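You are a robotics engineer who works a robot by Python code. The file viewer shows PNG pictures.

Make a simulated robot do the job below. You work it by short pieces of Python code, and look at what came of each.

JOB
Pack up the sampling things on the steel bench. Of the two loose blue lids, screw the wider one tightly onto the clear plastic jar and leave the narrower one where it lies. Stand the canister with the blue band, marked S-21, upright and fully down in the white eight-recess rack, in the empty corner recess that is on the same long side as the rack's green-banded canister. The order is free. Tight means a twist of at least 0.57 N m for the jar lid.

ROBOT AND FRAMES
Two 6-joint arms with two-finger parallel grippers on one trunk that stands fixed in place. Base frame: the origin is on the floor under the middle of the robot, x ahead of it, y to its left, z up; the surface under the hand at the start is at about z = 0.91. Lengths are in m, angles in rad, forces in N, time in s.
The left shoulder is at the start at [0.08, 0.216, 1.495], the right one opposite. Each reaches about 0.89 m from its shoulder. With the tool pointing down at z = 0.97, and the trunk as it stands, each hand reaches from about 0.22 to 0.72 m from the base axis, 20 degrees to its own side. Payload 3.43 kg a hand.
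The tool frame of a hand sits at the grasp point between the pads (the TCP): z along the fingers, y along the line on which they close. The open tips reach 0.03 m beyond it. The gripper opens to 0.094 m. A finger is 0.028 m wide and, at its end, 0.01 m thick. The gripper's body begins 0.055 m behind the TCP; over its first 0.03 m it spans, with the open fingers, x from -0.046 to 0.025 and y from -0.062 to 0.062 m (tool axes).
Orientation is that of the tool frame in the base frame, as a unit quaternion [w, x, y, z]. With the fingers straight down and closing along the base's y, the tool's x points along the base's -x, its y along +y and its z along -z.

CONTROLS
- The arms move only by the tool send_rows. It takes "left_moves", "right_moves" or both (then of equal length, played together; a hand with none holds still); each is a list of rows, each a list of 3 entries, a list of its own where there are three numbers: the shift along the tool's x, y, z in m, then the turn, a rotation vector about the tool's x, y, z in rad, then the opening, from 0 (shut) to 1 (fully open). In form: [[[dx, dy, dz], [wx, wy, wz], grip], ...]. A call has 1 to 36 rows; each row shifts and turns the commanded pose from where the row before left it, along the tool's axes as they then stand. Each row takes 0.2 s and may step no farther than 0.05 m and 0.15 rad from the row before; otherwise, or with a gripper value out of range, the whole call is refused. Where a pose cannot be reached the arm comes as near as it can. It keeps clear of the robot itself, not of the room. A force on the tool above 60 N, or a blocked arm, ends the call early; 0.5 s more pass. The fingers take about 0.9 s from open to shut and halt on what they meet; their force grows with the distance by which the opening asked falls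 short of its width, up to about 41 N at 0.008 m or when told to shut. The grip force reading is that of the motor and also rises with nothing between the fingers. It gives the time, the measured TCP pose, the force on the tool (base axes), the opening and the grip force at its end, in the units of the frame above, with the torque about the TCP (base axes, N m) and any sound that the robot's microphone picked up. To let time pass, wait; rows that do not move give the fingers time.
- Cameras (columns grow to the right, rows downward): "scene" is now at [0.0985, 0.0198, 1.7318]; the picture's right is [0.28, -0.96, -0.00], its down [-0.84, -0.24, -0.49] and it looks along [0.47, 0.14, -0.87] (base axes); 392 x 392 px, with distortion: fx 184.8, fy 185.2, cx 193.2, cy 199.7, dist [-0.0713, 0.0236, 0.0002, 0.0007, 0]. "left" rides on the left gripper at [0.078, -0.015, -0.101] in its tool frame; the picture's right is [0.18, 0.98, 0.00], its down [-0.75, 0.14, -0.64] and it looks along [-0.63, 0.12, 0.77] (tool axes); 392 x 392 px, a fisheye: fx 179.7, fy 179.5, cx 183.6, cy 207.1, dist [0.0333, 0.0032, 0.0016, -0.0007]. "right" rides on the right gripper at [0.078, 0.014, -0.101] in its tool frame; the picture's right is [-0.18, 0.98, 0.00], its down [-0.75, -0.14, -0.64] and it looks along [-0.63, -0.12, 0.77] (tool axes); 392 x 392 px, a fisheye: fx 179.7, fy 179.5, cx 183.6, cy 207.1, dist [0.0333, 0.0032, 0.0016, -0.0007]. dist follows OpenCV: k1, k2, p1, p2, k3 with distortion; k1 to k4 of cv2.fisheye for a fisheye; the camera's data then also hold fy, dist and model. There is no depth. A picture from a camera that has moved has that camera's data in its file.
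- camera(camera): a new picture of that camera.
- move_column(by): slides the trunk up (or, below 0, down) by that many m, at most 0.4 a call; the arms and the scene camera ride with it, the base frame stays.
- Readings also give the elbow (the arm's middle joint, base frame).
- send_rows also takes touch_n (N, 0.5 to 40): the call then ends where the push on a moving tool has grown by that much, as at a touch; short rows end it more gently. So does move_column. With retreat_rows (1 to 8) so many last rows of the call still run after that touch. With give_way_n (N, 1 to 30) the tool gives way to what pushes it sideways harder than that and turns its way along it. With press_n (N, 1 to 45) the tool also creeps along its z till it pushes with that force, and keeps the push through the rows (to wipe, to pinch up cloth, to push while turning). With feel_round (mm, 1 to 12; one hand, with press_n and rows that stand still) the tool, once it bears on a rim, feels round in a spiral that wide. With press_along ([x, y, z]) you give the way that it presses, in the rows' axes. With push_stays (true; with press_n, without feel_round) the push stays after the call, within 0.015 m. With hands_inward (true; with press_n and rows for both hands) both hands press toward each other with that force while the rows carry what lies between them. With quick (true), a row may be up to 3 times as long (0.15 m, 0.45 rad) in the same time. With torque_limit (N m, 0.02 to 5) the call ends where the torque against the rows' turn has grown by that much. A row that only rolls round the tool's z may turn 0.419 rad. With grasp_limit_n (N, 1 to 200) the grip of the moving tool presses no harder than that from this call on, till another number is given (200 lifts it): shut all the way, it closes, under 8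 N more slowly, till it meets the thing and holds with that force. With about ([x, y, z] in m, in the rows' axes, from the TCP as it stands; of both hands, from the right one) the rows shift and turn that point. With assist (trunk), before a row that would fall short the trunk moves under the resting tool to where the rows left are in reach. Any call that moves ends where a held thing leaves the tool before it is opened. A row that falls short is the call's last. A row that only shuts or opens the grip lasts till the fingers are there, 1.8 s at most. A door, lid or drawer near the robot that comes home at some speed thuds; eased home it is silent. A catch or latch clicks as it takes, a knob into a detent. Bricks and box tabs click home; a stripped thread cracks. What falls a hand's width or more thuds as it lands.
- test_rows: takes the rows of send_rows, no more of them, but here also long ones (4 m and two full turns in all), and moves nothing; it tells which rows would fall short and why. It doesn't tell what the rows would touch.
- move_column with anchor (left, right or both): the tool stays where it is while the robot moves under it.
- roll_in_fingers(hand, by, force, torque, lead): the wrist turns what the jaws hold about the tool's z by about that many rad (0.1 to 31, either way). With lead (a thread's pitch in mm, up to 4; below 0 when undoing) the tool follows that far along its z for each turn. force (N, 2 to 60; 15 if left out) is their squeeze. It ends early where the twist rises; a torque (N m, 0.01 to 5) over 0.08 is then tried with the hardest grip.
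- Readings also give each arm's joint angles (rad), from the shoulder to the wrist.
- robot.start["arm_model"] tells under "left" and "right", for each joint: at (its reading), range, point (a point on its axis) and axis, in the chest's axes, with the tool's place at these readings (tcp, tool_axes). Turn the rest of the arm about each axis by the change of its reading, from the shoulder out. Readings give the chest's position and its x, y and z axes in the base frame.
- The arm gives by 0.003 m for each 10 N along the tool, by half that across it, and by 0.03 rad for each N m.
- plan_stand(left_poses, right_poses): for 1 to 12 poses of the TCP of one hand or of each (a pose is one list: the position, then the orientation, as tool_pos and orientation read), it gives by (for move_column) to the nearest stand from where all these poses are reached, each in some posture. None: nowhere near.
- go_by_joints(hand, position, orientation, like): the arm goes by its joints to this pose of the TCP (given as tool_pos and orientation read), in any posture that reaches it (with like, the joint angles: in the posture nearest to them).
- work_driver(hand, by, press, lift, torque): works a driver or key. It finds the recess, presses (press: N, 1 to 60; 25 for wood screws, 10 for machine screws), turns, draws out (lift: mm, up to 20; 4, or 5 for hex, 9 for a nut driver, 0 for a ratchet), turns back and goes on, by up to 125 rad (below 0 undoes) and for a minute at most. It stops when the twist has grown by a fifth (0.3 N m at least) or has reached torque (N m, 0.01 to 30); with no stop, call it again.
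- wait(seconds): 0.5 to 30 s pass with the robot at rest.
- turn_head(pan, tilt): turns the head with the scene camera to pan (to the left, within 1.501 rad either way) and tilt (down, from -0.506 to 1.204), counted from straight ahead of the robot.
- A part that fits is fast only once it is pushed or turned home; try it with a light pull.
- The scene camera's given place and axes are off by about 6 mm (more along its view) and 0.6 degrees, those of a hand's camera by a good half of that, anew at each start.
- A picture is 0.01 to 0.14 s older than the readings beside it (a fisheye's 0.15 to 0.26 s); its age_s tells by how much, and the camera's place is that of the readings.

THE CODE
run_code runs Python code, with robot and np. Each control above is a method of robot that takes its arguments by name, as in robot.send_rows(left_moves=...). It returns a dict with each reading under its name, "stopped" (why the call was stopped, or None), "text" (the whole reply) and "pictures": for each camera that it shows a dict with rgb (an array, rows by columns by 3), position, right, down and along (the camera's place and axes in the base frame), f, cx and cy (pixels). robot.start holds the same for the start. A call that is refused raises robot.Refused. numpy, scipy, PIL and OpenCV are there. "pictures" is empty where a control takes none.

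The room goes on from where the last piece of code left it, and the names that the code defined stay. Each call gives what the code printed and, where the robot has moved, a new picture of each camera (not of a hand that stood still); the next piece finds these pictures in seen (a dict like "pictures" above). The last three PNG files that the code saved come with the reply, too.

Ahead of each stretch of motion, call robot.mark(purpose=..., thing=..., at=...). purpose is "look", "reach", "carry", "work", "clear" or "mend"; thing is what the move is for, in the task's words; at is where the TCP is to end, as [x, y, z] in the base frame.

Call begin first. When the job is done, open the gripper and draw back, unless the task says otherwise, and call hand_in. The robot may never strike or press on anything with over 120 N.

Request:
begin()

```text
The code runs in /workdir/runs/start0.
clock: 0.0
left_tool_pos: [0.6827, 0.2161, 1.154]
left_orientation: [0.0, 0.001, 1.0, 0.0]
left_wrist_force: [0.9, -0.4, 0.7]
left_torque: [0.0, 0.01, -0.02]
left_width: 0.0939
left_grasp_force: 0.1
left_joint angles: [0.0, 0.833, 0.0, 1.11, 0.0, -1.943, 0.0]
left_elbow: [0.3718, 0.2155, 1.2806]
right_tool_pos: [0.622, -0.1445, 1.1175]
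right_orientation: [0.0, 0.0, 1.0, 0.0]
right_wrist_force: [0.8, 0.1, 0.0]
right_torque: [-0.01, -0.02, -0.01]
right_width: 0.094
right_grasp_force: 0.1
right_joint angles: [-0.133, 0.628, 0.0, 1.379, 0.0, -2.005, 0.133]
right_elbow: [0.3166, -0.1867, 1.2257]
trunk travel left (down, up): [-0.827, 0.013]
chest position: [-0.0003, 0.0, 1.4947]
chest axes: [[1.0, 0.0, -0.0003], [0.0, 1.0, 0.0], [0.0003, 0.0, 1.0]]
head pan, tilt: [0.283, 1.056]
at 0 s; pictures: scene, right, left
```

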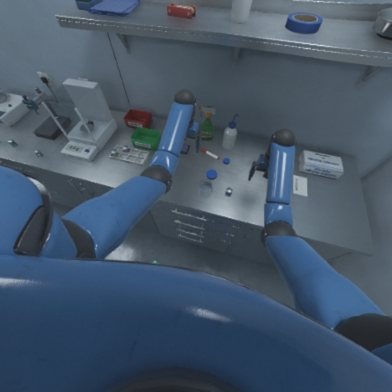

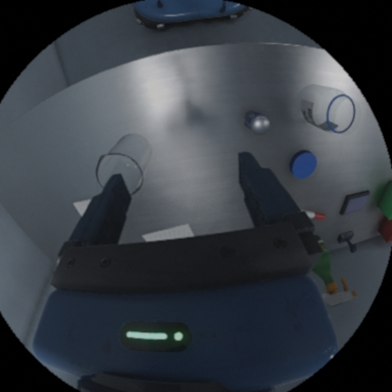

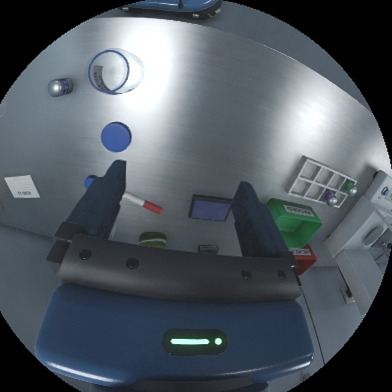

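```python
import cv2, json
from PIL import Image
S=robot.start
print(S.keys())
for k,v in S['pictures'].items():
    print(k,{a:b for a,b in v.items() if a!='rgb'})
print(S['arm_model'])
def up(p,name,box=None,s=3):
    im=p['rgb'] if isinstance(p,dict) else p
    if box: im=im[box[1]:box[3],box[0]:box[2]]
    Image.fromarray(cv2.resize(im,None,fx=s,fy=s,interpolation=cv2.INTER_CUBIC)).save(name)
for k,v in S['pictures'].items(): up(v,k+'.png')
```

```text
dict_keys(['stopped', 'text', 'clock', 'left_tool_pos', 'left_orientation', 'left_wrist_force', 'left_torque', 'left_width', 'left_grasp_force', 'left_joint angles', 'left_elbow', 'right_tool_pos', 'right_orientation', 'right_wrist_force', 'right_torque', 'right_width', 'right_grasp_force', 'right_joint angles', 'right_elbow', 'trunk travel left (down, up)', 'chest position', 'chest axes', 'head pan, tilt', 'pictures', 'arm_model'])
scene {'position': array([0.0985, 0.0198, 1.7318]), 'right': array([ 2.789e-01, -9.603e-01, -1.000e-04]), 'down': array([-0.8362, -0.2428, -0.4918]), 'along': array([ 0.4723,  0.1372, -0.8707]), 'f': 184.8, 'cx': 193.2, 'cy': 199.7, 'fy': 185.2, 'dist': array([-0.0713,  0.0236,  0.0002,  0.0007,  0.    ]), 'model': 'radial', 'age_s': 0.099}
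right {'position': array([ 0.5439, -0.1294,  1.2202]), 'right': array([ 1.841e-01,  9.829e-01, -4.000e-04]), 'down': array([ 0.7538, -0.141 ,  0.6418]), 'along': array([ 0.6308, -0.1184, -0.7669]), 'f': 179.7, 'cx': 183.6, 'cy': 207.1, 'fy': 179.5, 'dist': array([ 0.0333,  0.0032,  0.0016, -0.0007]), 'model': 'fisheye', 'age_s': 0.206}
left {'position': array([0.6057, 0.2007, 1.2557]), 'right': array([-1.845e-01,  9.828e-01,  9.000e-04]), 'down': array([0.754 , 0.141 , 0.6416]), 'along': array([ 0.6304,  0.1191, -0.7671]), 'f': 179.7, 'cx': 183.6, 'cy': 207.1, 'fy': 179.5, 'dist': array([ 0.0333,  0.0032,  0.0016, -0.0007]), 'model': 'fisheye', 'age_s': 0.18}
{'left': {'at': [0.0, 0.83182, 0.0, 1.11038, 0.0, -1.94238, -0.00017], 'range': [[-1.8675, 1.8675], [-1.15192, 2.16421], [0.0, 0.0], [0.03491, 2.56563], [-2.86234, 2.86234], [-2.00713, 2.00713], [-3.00197, 3.00197]], 'point': [[0.0795, 0.2156, 0.1021], [0.0795, 0.2156, 0.0002], [0.1599, 0.2156, -0.073], [0.3724, 0.2156, -0.2164], [0.4805, 0.2156, -0.214], [0.6817, 0.2156, -0.1355], [0.6817, 0.2156, -0.2055]], 'axis': [[-0.0003, 0.0, 1.0], [0.0, -1.0, 0.0], [0.0, 0.0, 0.0], [0.0, -1.0, 0.0], [-0.9317, 0.0, -0.3633], [0.0, -1.0, -0.0001], [-0.0003, -0.0001, 1.0]], 'slides': [False, False, False, False, False, False, False], 'tcp': [0.6818, 0.2156, -0.3405], 'tool_axes': [[-1.0, 0.0001, -0.0003], [0.0001, 1.0, 0.0001], [0.0003, 0.0001, -1.0]]}, 'right': {'at': [-0.13247, 0.62779, 0.0, 1.37846, 0.0, -2.00608, 0.13247], 'range': [[-1.8675, 1.8675], [-1.15192, 2.16421], [0.0, 0.0], [0.03491, 2.56563], [-2.86234, 2.86234], [-2.00713, 2.00713], [-3.00197, 3.00197]], 'point': [[0.0795, -0.2157, 0.1021], [0.0795, -0.2157, 0.0002], [0.1428, -0.2072, -0.0877], [0.3203, -0.1836, -0.2713], [0.4271, -0.1693, -0.262], [0.6211, -0.1435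, -0.1708], [0.6212, -0.1435, -0.2408]], 'axis': [[0.0003, 0.0, -1.0], [0.1321, -0.9912, 0.0], [0.0, 0.0, 0.0], [0.1321, -0.9912, 0.0], [0.8986, 0.1198, 0.4221], [0.1321, -0.9912, 0.0001], [0.0004, 0.0, -1.0]], 'slides': [False, False, False, False, False, False, False], 'tcp': [0.6212, -0.1435, -0.3758], 'tool_axes': [[-1.0, 0.0, -0.0004], [0.0, 1.0, 0.0], [0.0004, 0.0, -1.0]]}}
at 0 s; pictures: scene.png, right.png, left.png
```

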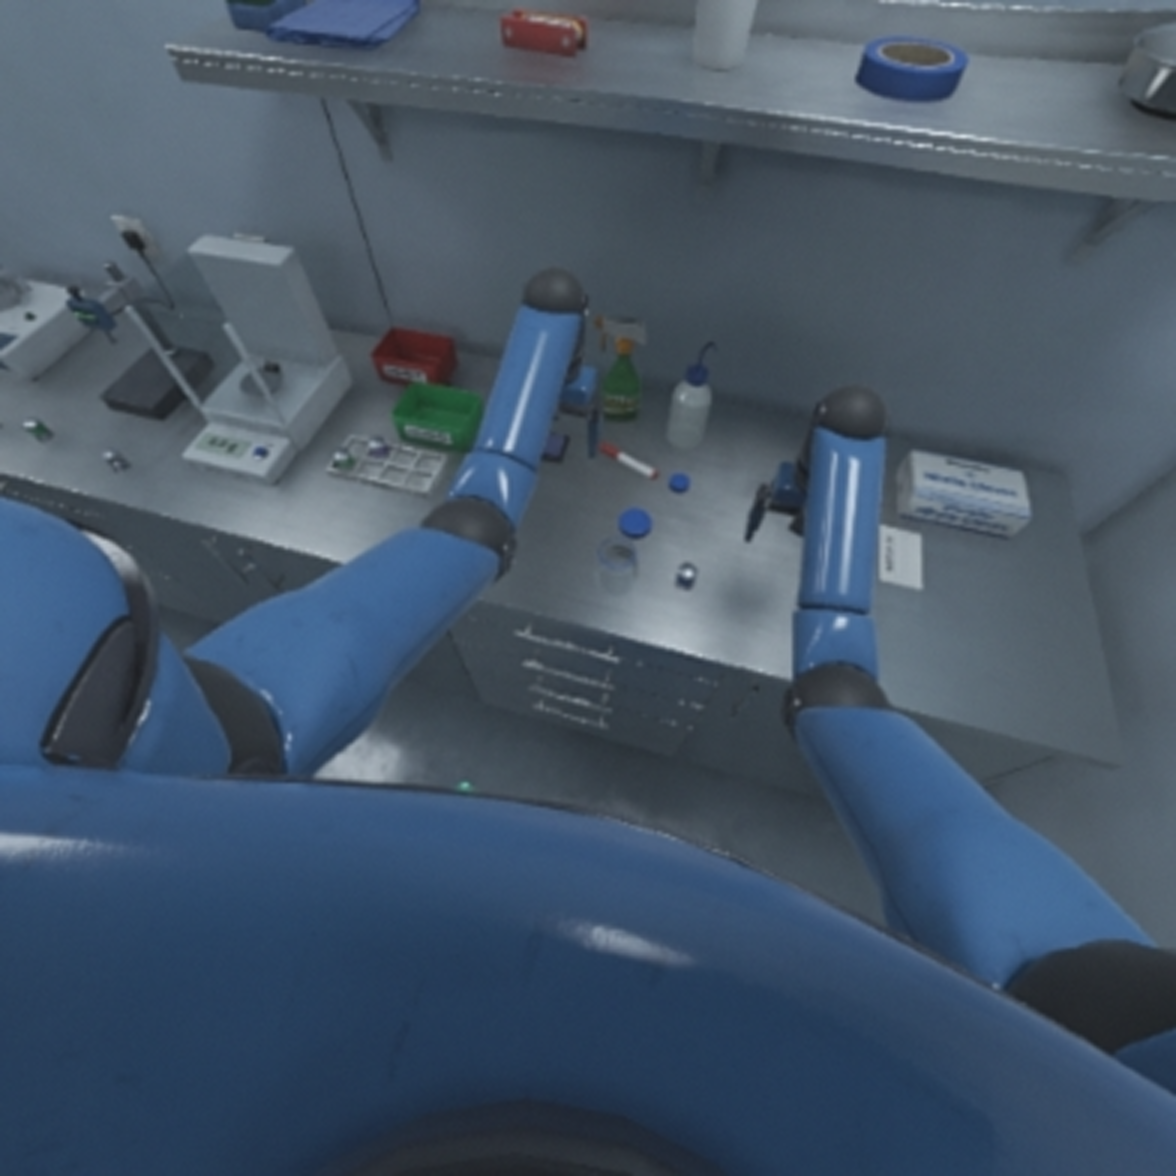

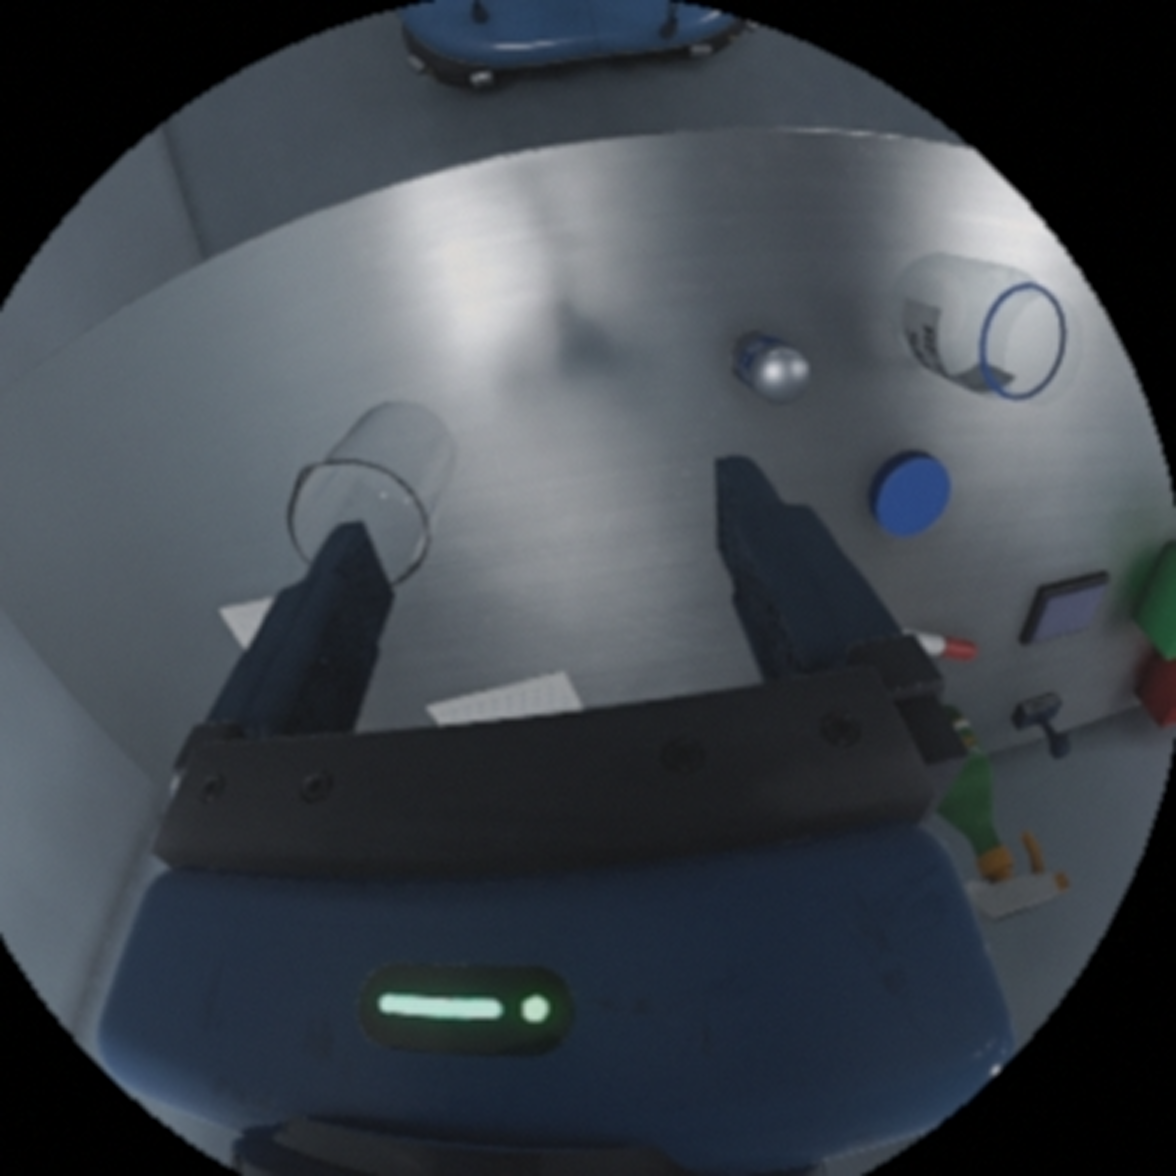

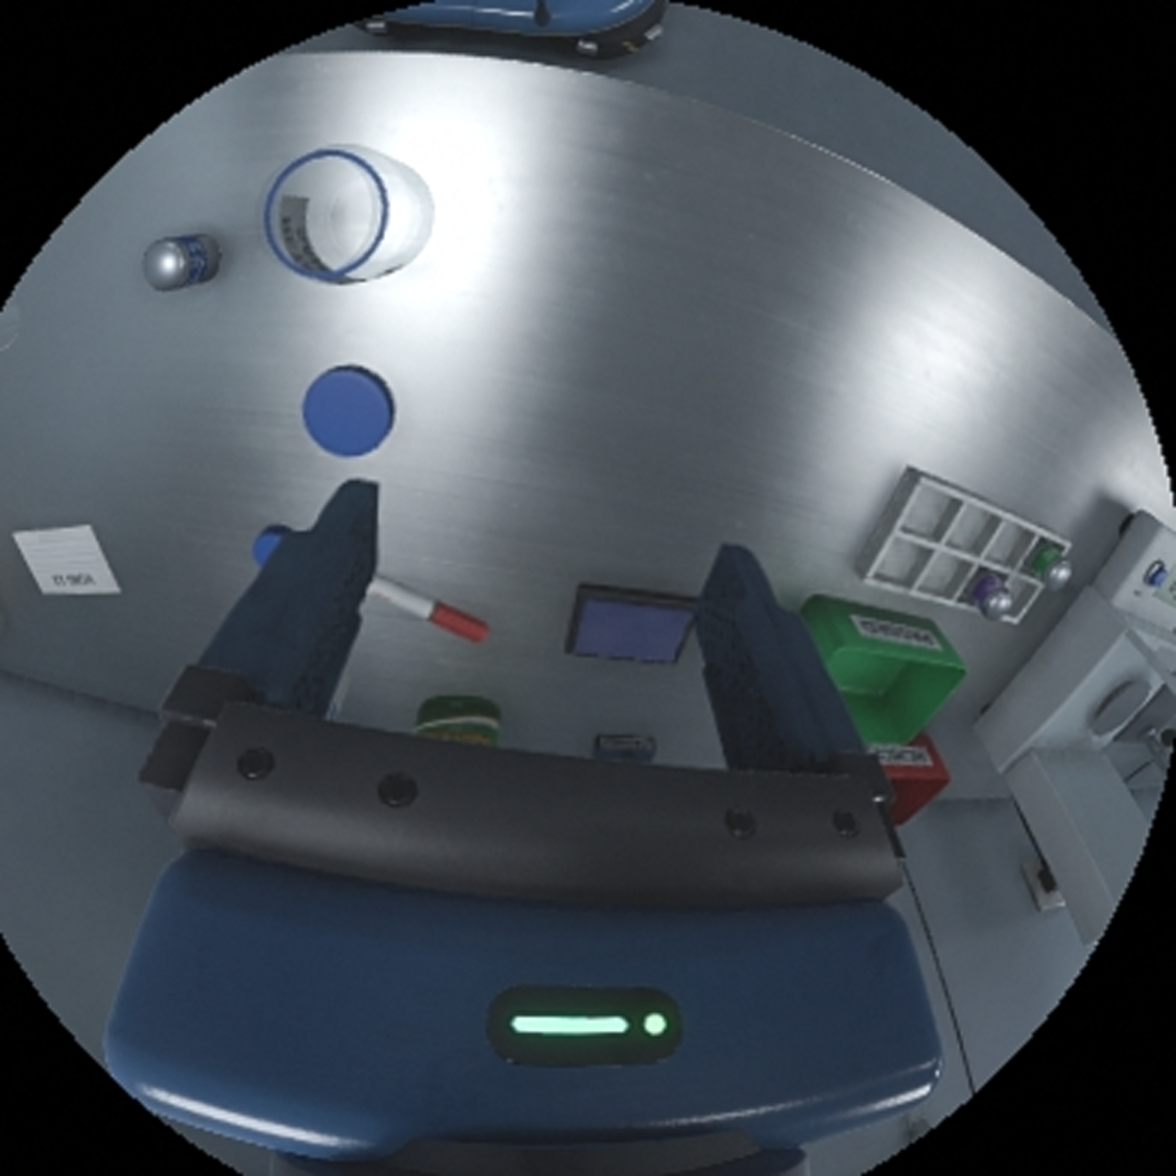

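```python
from scipy.spatial.transform import Rotation as Rot
from scipy.optimize import least_squares
np.set_printoptions(precision=4,suppress=True,linewidth=160)
def Kof(p): return np.array([[p['f'],0,p['cx']],[0,p['fy'],p['cy']],[0,0,1.]])
def Rof(p): return np.array([p['right'],p['down'],p['along']]).T
def ray(p,uv):
    a=np.array(uv,float).reshape(-1,1,2)
    if p['model']=='fisheye': n=cv2.fisheye.undistortPoints(a,Kof(p),np.array(p['dist']))
    else: n=cv2.undistortPoints(a,Kof(p),np.array(p['dist']))
    n=n.reshape(-1,2); d=np.c_[n,np.ones(len(n))]@Rof(p).T
    d/=np.linalg.norm(d,axis=1)[:,None]
    return d[0] if np.ndim(uv)==1 else d
def proj(p,X):
    X=np.array(X,float); q=(X.reshape(-1,3)-p['position'])@Rof(p)
    if p['model']=='fisheye':
        r=np.hypot(q[:,0],q[:,1]); th=np.arctan2(r,q[:,2]); k=p['dist']
        td=th*(1+k[0]*th**2+k[1]*th**4+k[2]*th**6+k[3]*th**8)
        u=np.c_[p['f']*td*q[:,0]/np.maximum(r,1e-12)+p['cx'],p['fy']*td*q[:,1]/np.maximum(r,1e-12)+p['cy']]
    else:
        u=cv2.projectPoints(q,np.zeros(3),np.zeros(3),Kof(p),np.array(p['dist']))[0].reshape(-1,2)
    return u[0] if X.ndim==1 else u
def onz(p,uv,z):
    d=ray(p,uv); t=(z-p['position'][2])/d[...,2]
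    return p['position']+d*(t[...,None] if d.ndim>1 else t)
def tri(obs):
    A=np.zeros((3,3));b=np.zeros(3)
    for p,uv in obs:
        d=ray(p,uv);M=np.eye(3)-np.outer(d,d);A+=M;b+=M@p['position']
    X=np.linalg.solve(A,b)
    return X,[proj(p,X)-uv for p,uv in obs]
def avgpic(cam,n=6):
    ps=[robot.camera(camera=cam)['pictures'][cam] for _ in range(n)]
    p=dict(ps[-1]); p['rgb']=np.mean([q['rgb'].astype(float) for q in ps],0).round().astype(np.uint8); return p
def zoom(p,box,s=8,pts=None,gain=1.0,step=10,curves=None):
    im=p['rgb'][box[1]:box[3],box[0]:box[2]]
    im=np.clip(im*float(gain),0,255).astype(np.uint8)
    im=cv2.resize(im,None,fx=s,fy=s,interpolation=cv2.INTER_CUBIC)
    T=lambda u,v:(int(round((u-box[0]+.5)*s-.5)),int(round((v-box[1]+.5)*s-.5)))
    for u in range((box[0]//step+1)*step,box[2],step):
        x,_=T(u,0); cv2.line(im,(x,0),(x,8),(255,255,0),1); cv2.putText(im,str(u),(x-12,20),0,0.4,(255,255,0),1)
    for v in range((box[1]//step+1)*step,box[3],step):
        _,y=T(0,v); cv2.line(im,(0,y),(8,y),(255,255,0),1); cv2.putText(im,str(v),(10,y+4),0,0.4,(255,255,0),1)
    if pts is not None:
        for u,v in pts: cv2.circle(im,T(u,v),1,(255,0,0),-1)
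    return im
def save(im,n): Image.fromarray(im).save(n)
P0={c:avgpic(c) for c in ['scene','left','right']}
save(zoom(P0['left'],(35,35,160,160),8),'a.png')
save(zoom(P0['right'],(235,70,360,195),8,gain=1.2),'b.png')
save(zoom(P0['scene'],(180,140,250,210),14,gain=1.4),'c.png')
```

```text
at 0 s; pictures: a.png, b.png, c.png
```

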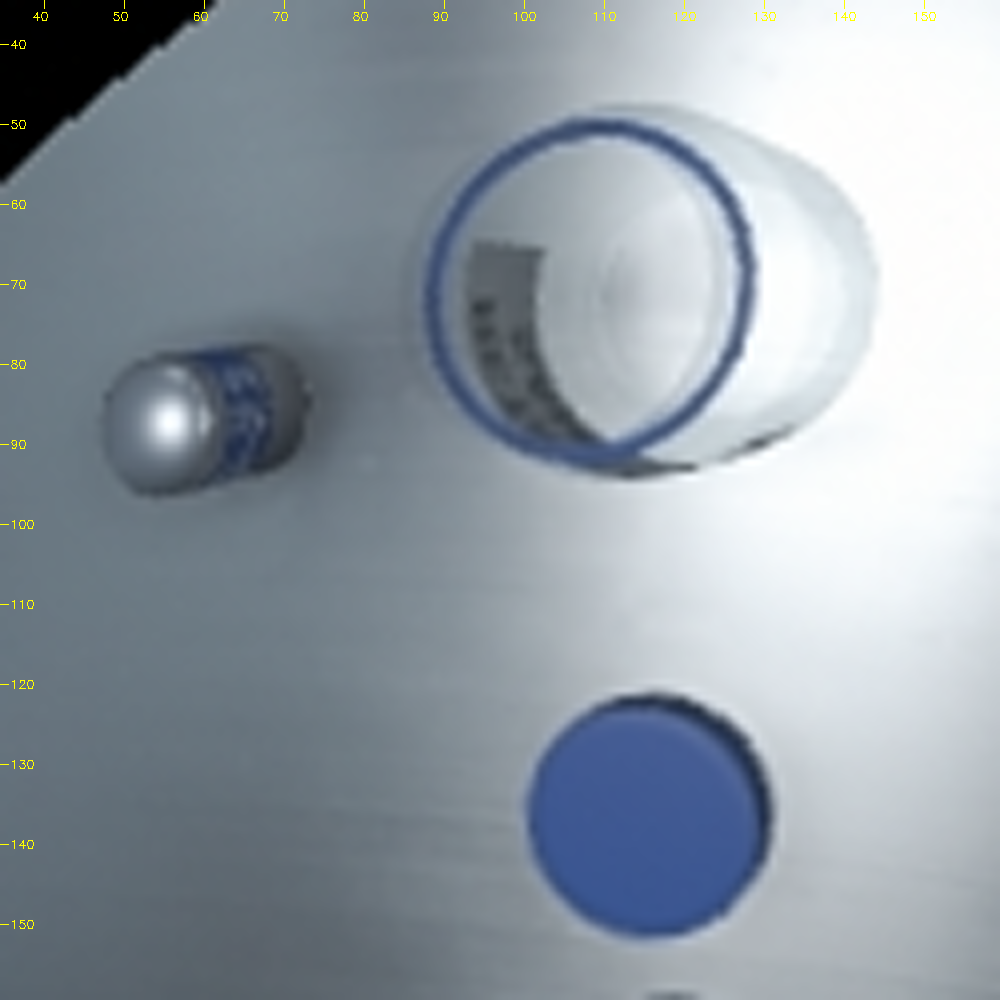

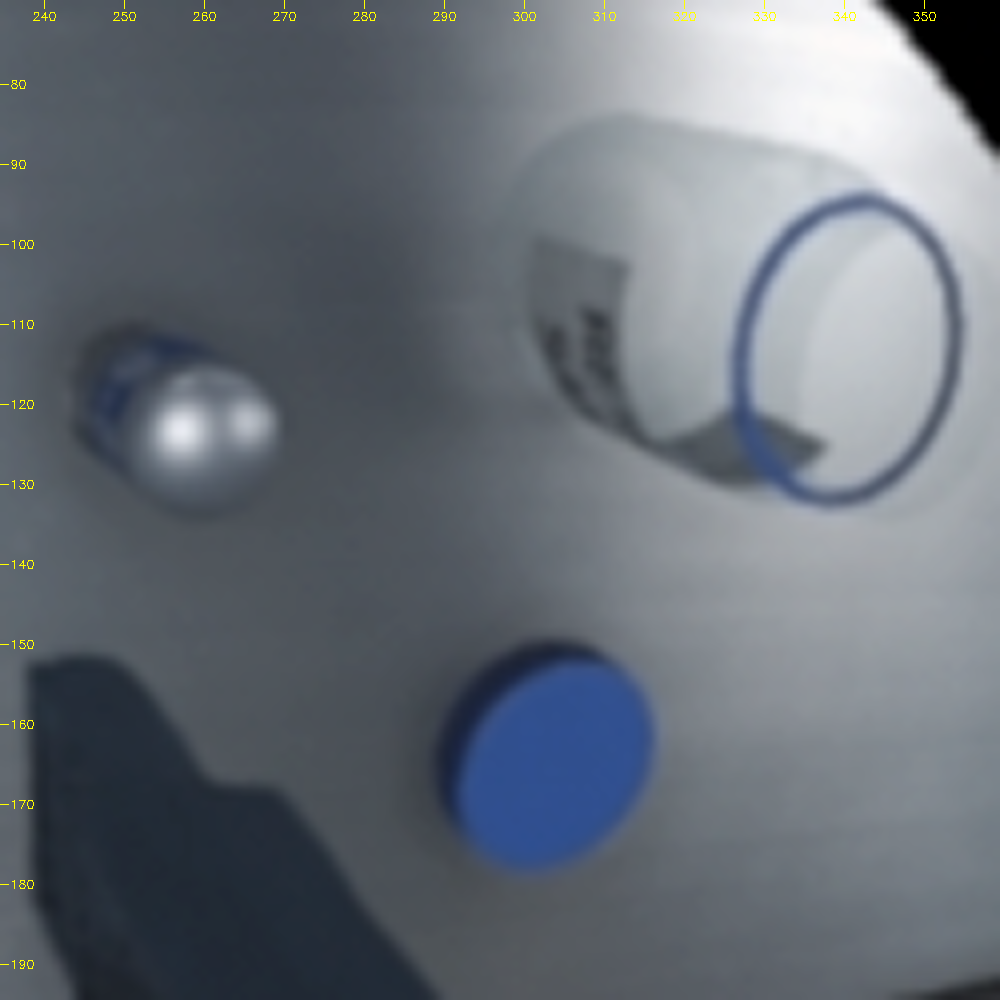

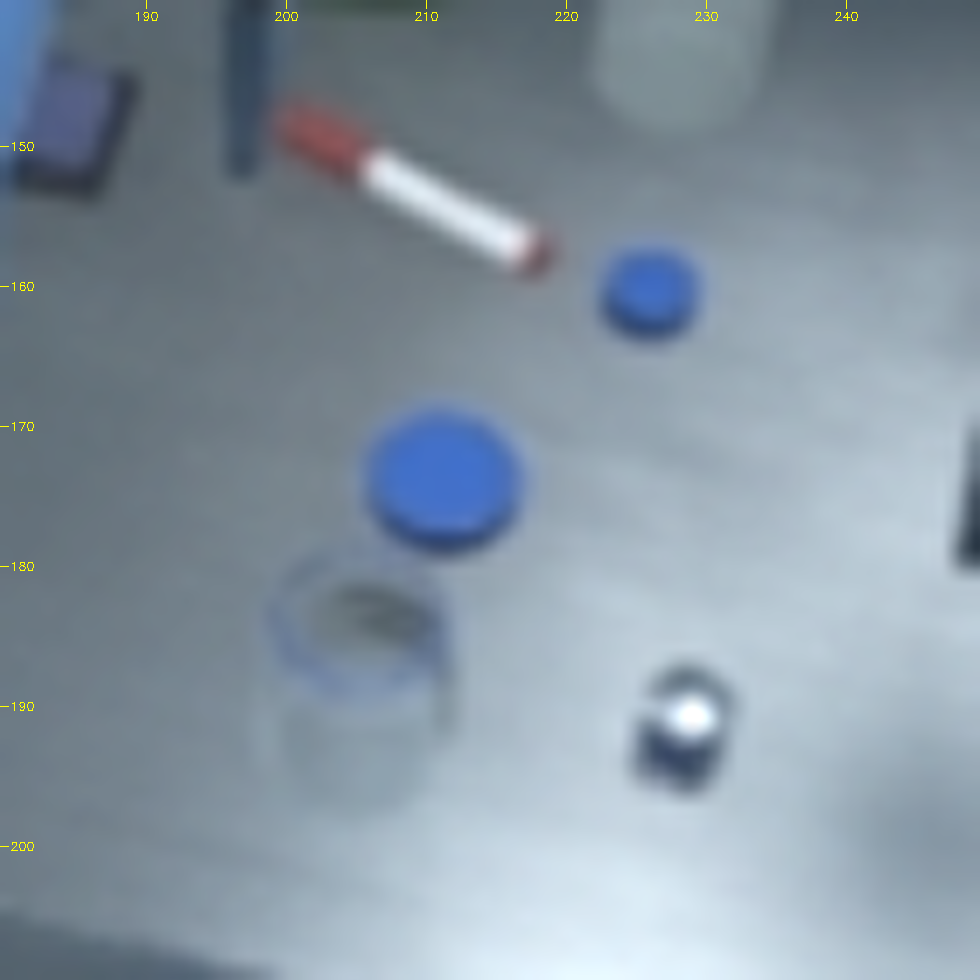

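```python
def z2p(pts,box,s): return (np.array(pts,float)+.5)/s-.5+np.array(box[:2])
bl=(35,35);br=(235,70);bs=(180,140)
def circ(c,r,n=360):
    t=np.linspace(0,2*np.pi,n); return np.c_[c[0]+r*np.cos(t),c[1]+r*np.sin(t),np.full(n,c[2])]
def fitcirc(obs,x0,fixz=None,fixr=None):
    def f(x):
        z=x[2] if fixz is None else fixz; r=x[3] if fixr is None else fixr
        res=[]
        for p,uv in obs:
            W=onz(p,uv,z); dist=np.linalg.norm(W-p['position'],axis=1)
            res+=list((np.linalg.norm(W[:,:2]-x[:2],axis=1)-r)/dist*p['f'])
        return np.array(res)
    s=least_squares(f,x0); return s.x,np.sqrt(np.mean(s.fun**2))
rimL=z2p([(600,126),(700,168),(747,270),(715,380),(600,455),(490,420),(433,305),(470,195),(660,432),(530,143)],bl,8)
rimR=z2p([(862,200),(930,240),(956,320),(925,435),(832,500),(765,460),(740,365),(775,255)],br,8)
rimS=z2p([(358,548),(440,625),(358,697),(277,620)],bs,14)
print('rim',fitcirc([(P0['left'],rimL),(P0['right'],rimR)],[.55,.1,1.0,.03]))
print('rim3',fitcirc([(P0['left'],rimL),(P0['right'],rimR),(P0['scene'],rimS)],[.55,.1,1.0,.03]))
lidL=z2p([(527,810),(560,735),(640,707),(725,745),(758,825),(725,908),(648,939),(560,902)],bl,8)
lidR=z2p([(585,660),(640,690),(656,740),(620,825),(530,873),(475,845),(457,790),(495,703)],br,8)
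lidS=z2p([(443,408),(522,478),(443,540),(367,473)],bs,14)
print('lid',fitcirc([(P0['left'],lidL),(P0['right'],lidR)],[.65,.1,.93,.03]))
print('lid3',fitcirc([(P0['left'],lidL),(P0['right'],lidR),(P0['scene'],lidS)],[.65,.1,.93,.03]))
print('can top',tri([(P0['left'],z2p((165,425),bl,8)),(P0['right'],z2p((203,442),br,8)),(P0['scene'],z2p((688,705),bs,14))]))
print('can bot',tri([(P0['left'],z2p((258,408),bl,8)),(P0['right'],z2p((138,388),br,8))]))
print('small lid',onz(P0['scene'],z2p((650,288),bs,14),.925))
save(zoom(P0['left'],(275,140,375,240),10,gain=1.2),'a.png')
save(zoom(P0['scene'],(100,120,170,180),14,gain=1.3),'b.png')
save(zoom(P0['scene'],(0,120,70,180),14,gain=1.3),'c.png')
```

```text
rim (array([0.6008, 0.0969, 0.9937, 0.0293]), np.float64(1.5403080601585115))
rim3 (array([0.6007, 0.0972, 0.9936, 0.0293]), np.float64(1.4991053048082177))
lid (array([0.7258, 0.0887, 0.9266, 0.0306]), np.float64(1.122275130576733))
lid3 (array([0.7257, 0.0891, 0.9264, 0.0307]), np.float64(1.1721409837913919))
can top (array([ 0.627 , -0.0194,  0.9497]), [array([ 2.1656, -1.4396]), array([2.7596, 1.4169]), array([1.3932, 0.2684])])
can bot (array([ 0.6262, -0.0239,  0.9093]), [array([ 0.4352, -1.7107]), array([-0.1423,  1.9324])])
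small lid [0.8385 0.0391 0.925 ]
at 0 s; pictures: a.png, b.png, c.png
```

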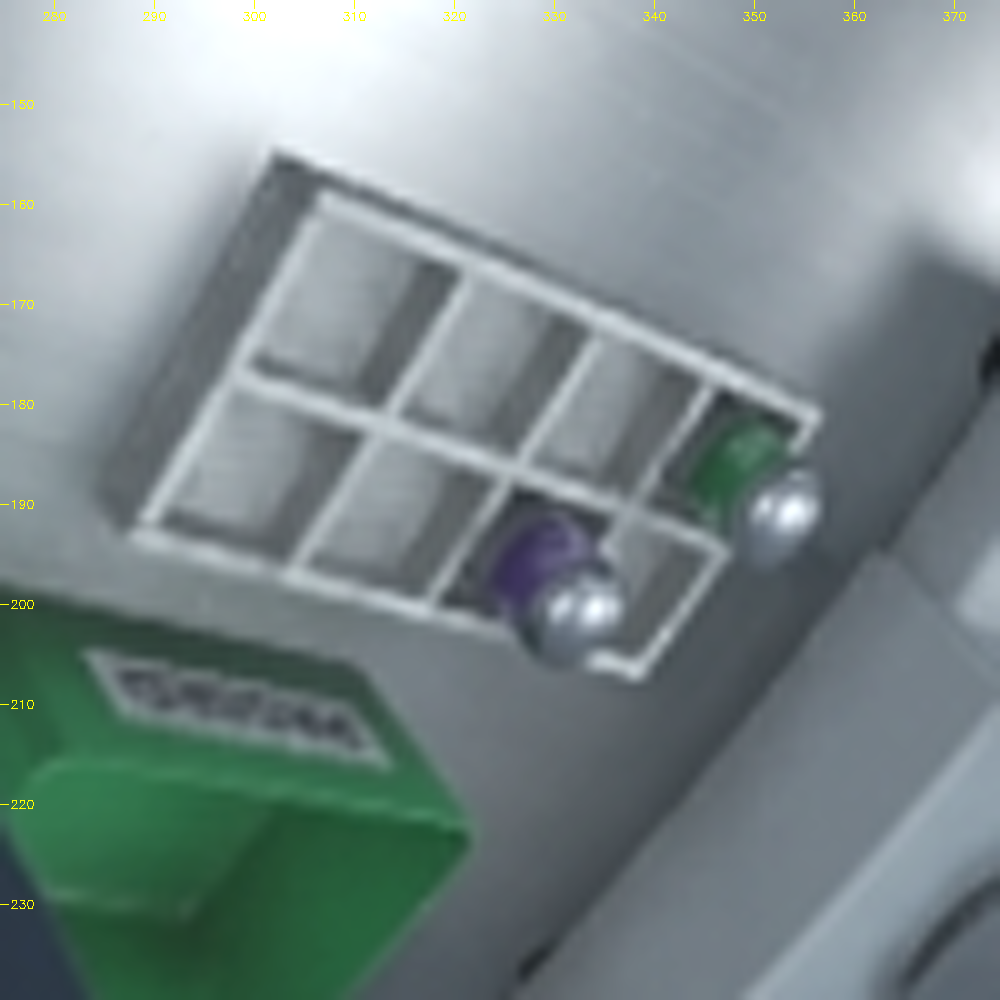

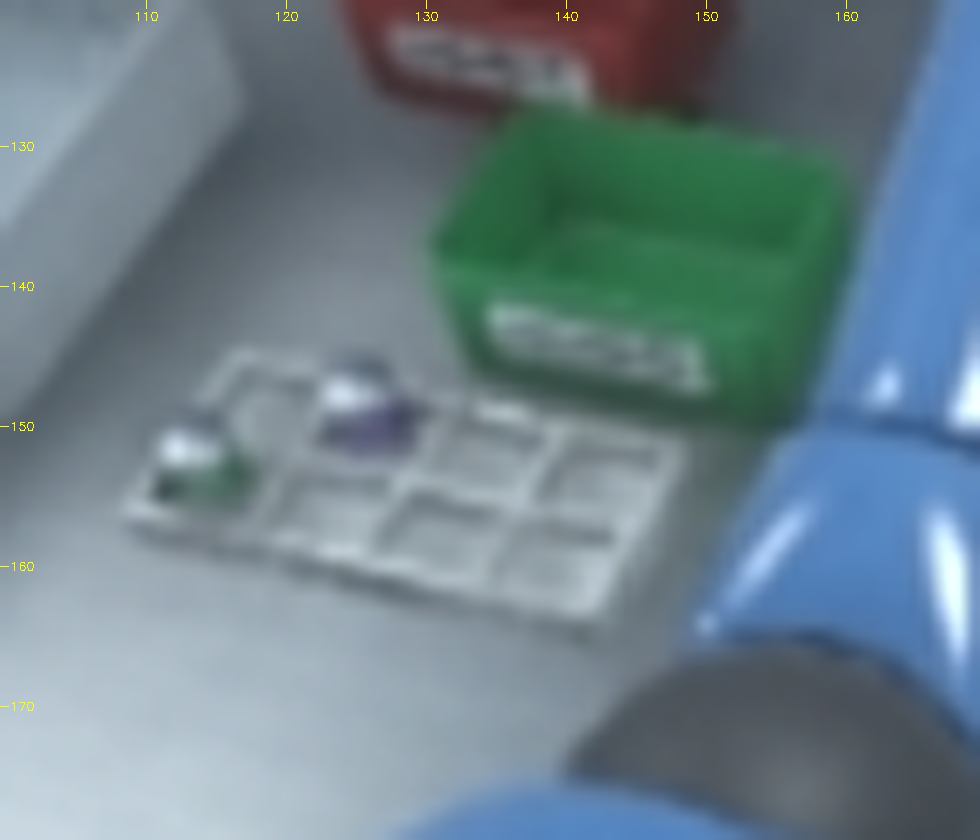

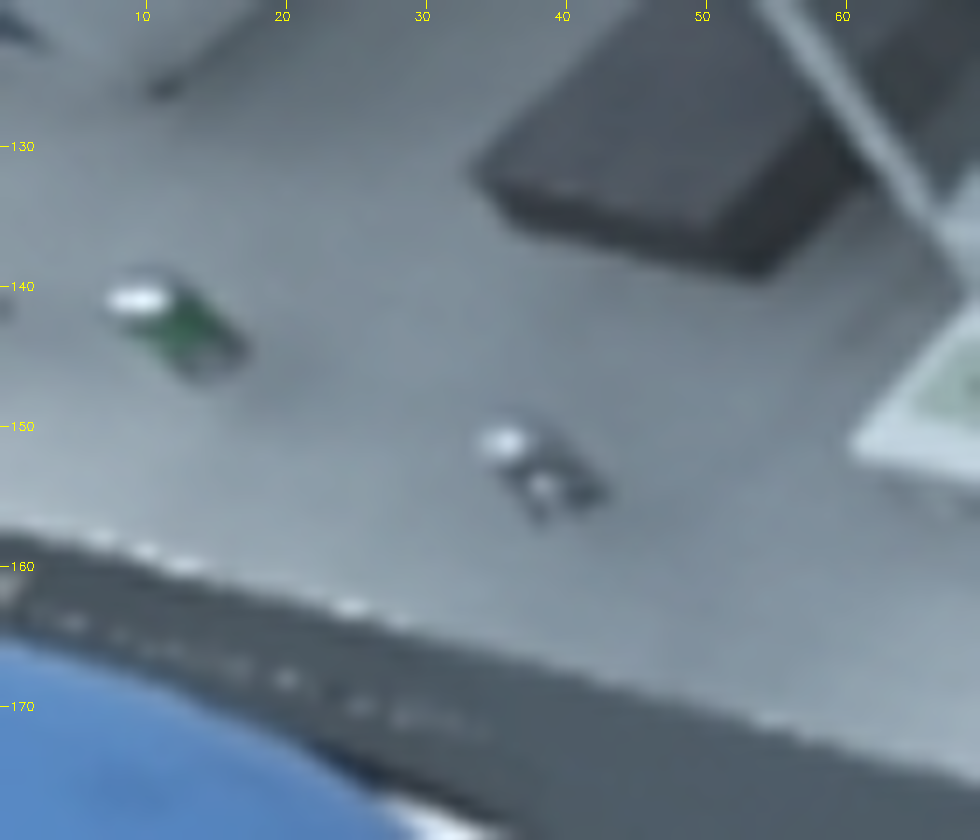

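```python
rl=z2p([(322,197),(818,412),(638,675),(137,536)],(275,140),10)
rs=z2p([(594,612),(125,510),(238,352),(682,438)],(100,120),14)
for a,b in zip(rl,rs): print(tri([(P0['left'],a),(P0['scene'],b)]), onz(P0['left'],a,.93),onz(P0['scene'],b,.93))
print('bottom corner',onz(P0['left'],z2p((275,152),(275,140),10),.91))
print('beaker bottom',onz(P0['right'],(398/3,455/3),.91), [onz(P0['right'],(360/3,525/3),z) for z in (.98,1.0,1.02,1.04)])
print('edge',onz(P0['right'],[(600/3,140/3),(300/3,215/3),(900/3,135/3)],.91),onz(P0['left'],[(600/3,72/3),(1000/3,260/3)],.91))
print('bottle',onz(P0['scene'],[(228,146),(207,137)],.91))
# kinematic model
AM=S['arm_model']
def fk(hand,q,chest=None,full=False):
    m=AM[hand]; chest=np.array([0,0,1.4947]) if chest is None else np.array(chest)
    R=np.eye(3);t=np.zeros(3);pts=[]
    for i in range(7):
        ax=np.array(m['axis'][i]);pt=np.array(m['point'][i])
        pts.append(R@pt+t+chest)
        if np.linalg.norm(ax)<.5: continue
        Ri=Rot.from_rotvec(ax/np.linalg.norm(ax)*(q[i]-m['at'][i])).as_matrix()
        t=R@(pt-Ri@pt)+t; R=R@Ri
    p=R@np.array(m['tcp'])+t+chest; RR=R@np.array(m['tool_axes']).T
    return (p,RR,pts) if full else (p,RR)
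print(fk('left',S['left_joint angles'],full=True))
import inspect
print([a for a in dir(robot) if not a.startswith('_')])
dn=[0,0,1,0]
print(robot.plan_stand(left_poses=[[.627,-.02,.94]+dn,[.66,.52,.94]+dn,[.726,.089,.93]+dn,[.6,.097,1.05]+dn]))
```

```text
(array([0.6848, 0.4957, 0.9265]), [array([-0.7641, -1.0405]), array([-0.2673, -0.4539])]) [0.6856 0.4961 0.93  ] [0.6796 0.4907 0.93  ]
(array([0.6837, 0.7127, 0.9283]), [array([-0.5318, -1.4979]), array([-0.2325, -0.7685])]) [0.6866 0.7169 0.93  ] [0.6775 0.7068 0.93  ]
(array([0.7806, 0.7101, 0.9295]), [array([-0.3389, -1.7858]), array([-0.1422, -0.9333])]) [0.7861 0.7171 0.93  ] [0.7733 0.7048 0.93  ]
(array([0.7827, 0.498 , 0.9262]), [array([-0.2659, -0.5523]), array([-0.0869, -0.2537])]) [0.782  0.4963 0.93  ] [0.7778 0.4944 0.93  ]
bottom corner [0.6842 0.4944 0.91  ]
beaker bottom [ 0.6487 -0.2459  0.91  ] [array([ 0.6578, -0.2532,  0.98  ]), array([ 0.6484, -0.2429,  1.    ]), array([ 0.6389, -0.2325,  1.02  ]), array([ 0.6294, -0.2222,  1.04  ])]
edge [[ 0.4946 -0.0952  0.91  ]
 [ 0.4927 -0.2577  0.91  ]
 [ 0.4927  0.0745  0.91  ]] [[0.4994 0.2084 0.91  ]
 [0.5108 0.5004 0.91  ]]
bottle [[0.9687 0.0491 0.91  ]
 [1.0092 0.1927 0.91  ]]
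(array([0.682 , 0.2156, 1.1548]), array([[-1.    , -0.0001,  0.0005],
       [-0.0001,  1.    ,  0.0001],
       [-0.0005,  0.0001, -1.    ]]), [array([0.0795, 0.2156, 1.5968]), array([0.0795, 0.2156, 1.4949]), array([0.16  , 0.2156, 1.4218]), array([0.3727, 0.2156, 1.2786]), array([0.4808, 0.2156, 1.2811]), array([0.6819, 0.2156, 1.3598]), array([0.6819, 0.2156, 1.2898])])
['Refused', 'start']
{'stopped': None, 'text': 'by: None', 'by': None, 'pictures': {}}
at 0 s; pictures: scene
```

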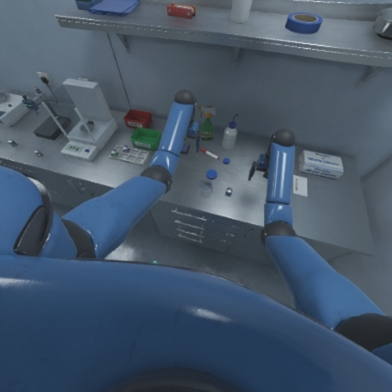

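```python
IDX=[0,1,3,4,5,6]
def ik(hand,p,R,q0,cz=1.4947):
    rg=np.array(AM[hand]['range'])[IDX]
    def f(x):
        q=np.zeros(7);q[IDX]=x
        pp,RR=fk(hand,q,[0,0,cz])
        return np.r_[(pp-p),0.2*Rot.from_matrix(RR@R.T).as_rotvec()]
    x0=np.clip(np.array(q0,float)[IDX],rg[:,0]+1e-4,rg[:,1]-1e-4)
    s=least_squares(f,x0,bounds=(rg[:,0],rg[:,1]),xtol=1e-7,ftol=1e-9,max_nfev=40)
    q=np.zeros(7);q[IDX]=s.x
    return q,np.linalg.norm(s.fun)
RD=np.diag([-1.,1,-1])
def Rz(a): return Rot.from_euler('z',a,degrees=True).as_matrix()
def Ry(a): return Rot.from_euler('y',a,degrees=True).as_matrix()
def Rtool(az,tilt=0,roll=0): return Rz(az)@Ry(-tilt)@RD@Rz(roll)
ql=S['left_joint angles'];qr=S['right_joint angles']
for cz in (1.32,1.31,1.30,1.28): print('lid',cz,ik('left',[.726,.089,.942],Rtool(0),ql,cz))
for cz in (1.42,1.44,1.46):
    for z in (1.013,1.05): print('jar',cz,z,ik('left',[.601,.097,z],Rtool(0),ql,cz))
    for t in (30,40): print('rack',cz,t,ik('left',[.71,.525,.955],Rtool(26,t),ql,cz))
for az in (0,10,20,45):
    for s in (1,-1): print('hold',az,ik('right',np.array([.601,.097,.95])-.015*Rtool(az,78)[:,2],Rtool(az,78,180),[-.6,.3,0,1.2,s*1.5,-.6,s*1.5],1.44))
for x in (.8,.85,.9):
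    d=ray(P0['scene'],(220,38)); print('shelf',P0['scene']['position']+d*(x-.0985)/d[0])
print('wall',onz(P0['scene'],[(250,133),(350,158)],.91))
d=ray(P0['scene'],(236,61)); print('bracket',P0['scene']['position']+d*(1.1-.0985)/d[0])
save(zoom(P0['scene'],(160,80,230,170),11,gain=1.4),'a.png')
save(zoom(P0['scene'],(235,120,305,200),12,gain=1.4),'b.png')
```

```text
lid 1.32 (array([-0.1934,  1.1257,  0.    ,  0.4013,  0.0001, -1.5275,  0.1934]), np.float64(4.506775167658296e-09))
lid 1.31 (array([-0.1934,  1.1086,  0.    ,  0.4684,  0.0002, -1.5775,  0.1934]), np.float64(5.126061767692106e-13))
lid 1.3 (array([-0.1934,  1.0997,  0.    ,  0.5183,  0.0002, -1.6185,  0.1934]), np.float64(1.2941437135824525e-09))
lid 1.28 (array([-0.1934,  1.094 ,  0.    ,  0.5926,  0.0002, -1.6871,  0.1934]), np.float64(3.74837944567881e-11))
jar 1.42 1.013 (array([-0.2236,  0.5675,  0.    ,  1.3828,  0.0002, -1.9508,  0.2236]), np.float64(7.015406832861895e-09))
jar 1.42 1.05 (array([-0.2236,  0.5907,  0.    ,  1.4459,  0.0002, -2.0071,  0.2236]), np.float64(0.009104367895700747))
rack 1.42 30 (array([ 0.4567,  0.8016,  0.    ,  0.6885,  0.0017, -0.967 , -0.0036]), np.float64(4.265332661527211e-09))
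rack 1.42 40 (array([ 0.4569,  0.6707,  0.    ,  0.8669,  0.0026, -0.8399, -0.0042]), np.float64(1.8159752800676587e-10))
jar 1.44 1.013 (array([-0.2236,  0.5534,  0.    ,  1.3428,  0.0002, -1.8966,  0.2236]), np.float64(1.1281669866817091e-08))
jar 1.44 1.05 (array([-0.2236,  0.5818,  0.    ,  1.4134,  0.0002, -1.9956,  0.2236]), np.float64(1.0830815980380601e-07))
rack 1.44 30 (array([ 0.4567,  0.8353,  0.    ,  0.559 ,  0.0018, -0.8711, -0.0038]), np.float64(8.743484795759157e-12))
rack 1.44 40 (array([ 0.4569,  0.6889,  0.    ,  0.7702,  0.0028, -0.7614, -0.0045]), np.float64(1.3936864794609975e-09))
jar 1.46 1.013 (array([-0.2236,  0.5422,  0.    ,  1.2981,  0.0002, -1.8408,  0.2236]), np.float64(2.7490046492145106e-08))
jar 1.46 1.05 (array([-0.2236,  0.5652,  0.    ,  1.3771,  0.0002, -1.9427,  0.2236]), np.float64(7.247562896665817e-09))
rack 1.46 30 (array([ 0.4567,  0.9319,  0.    ,  0.2963,  0.0022, -0.705 , -0.0042]), np.float64(1.0692950303584136e-09))
rack 1.46 40 (array([ 0.4569,  0.7203,  0.    ,  0.6469,  0.0031, -0.6695, -0.0049]), np.float64(3.321473084227756e-08))
hold 0 (array([-0.796 ,  0.2818,  0.    ,  1.0649,  1.6436,  0.7766,  1.6785]), np.float64(3.841988495285856e-13))
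hold 0 (array([-0.7955,  0.2815,  0.    ,  1.0648, -1.4985, -0.7759, -1.4626]), np.float64(1.0760677167448905e-11))
hold 10 (array([-0.7272,  0.204 ,  0.    ,  1.1743,  1.6585,  0.5417,  1.5964]), np.float64(2.8641469884892247e-11))
hold 10 (array([-0.7266,  0.2038,  0.    ,  1.1741, -1.484 , -0.5409, -1.5443]), np.float64(8.690681548868767e-11))
hold 20 (array([-0.6431,  0.1555,  0.    ,  1.2389,  1.7135,  0.2905,  1.485 ]), np.float64(5.365782134196133e-12))
hold 20 (array([-0.6424,  0.1554,  0.    ,  1.2384, -1.43  , -0.2897, -1.6547]), np.float64(1.4440201487722387e-11))
hold 45 (array([-0.4103,  0.1672,  0.    ,  1.2235,  1.4549, -0.369 ,  1.6134]), np.float64(5.197237672119038e-14))
hold 45 (array([-0.4095,  0.1674,  0.    ,  1.2228, -1.6851,  0.3698, -1.5299]), np.float64(1.989224020036954e-13))
shelf [0.8    0.1372 1.5005]
shelf [0.85   0.1456 1.484 ]
shelf [0.9    0.1539 1.4675]
wall [[ 1.1274 -0.0676  0.91  ]
 [ 1.0952 -0.6938  0.91  ]]
bracket [1.1    0.1003 1.3207]
at 0 s; pictures: a.png, b.png
```

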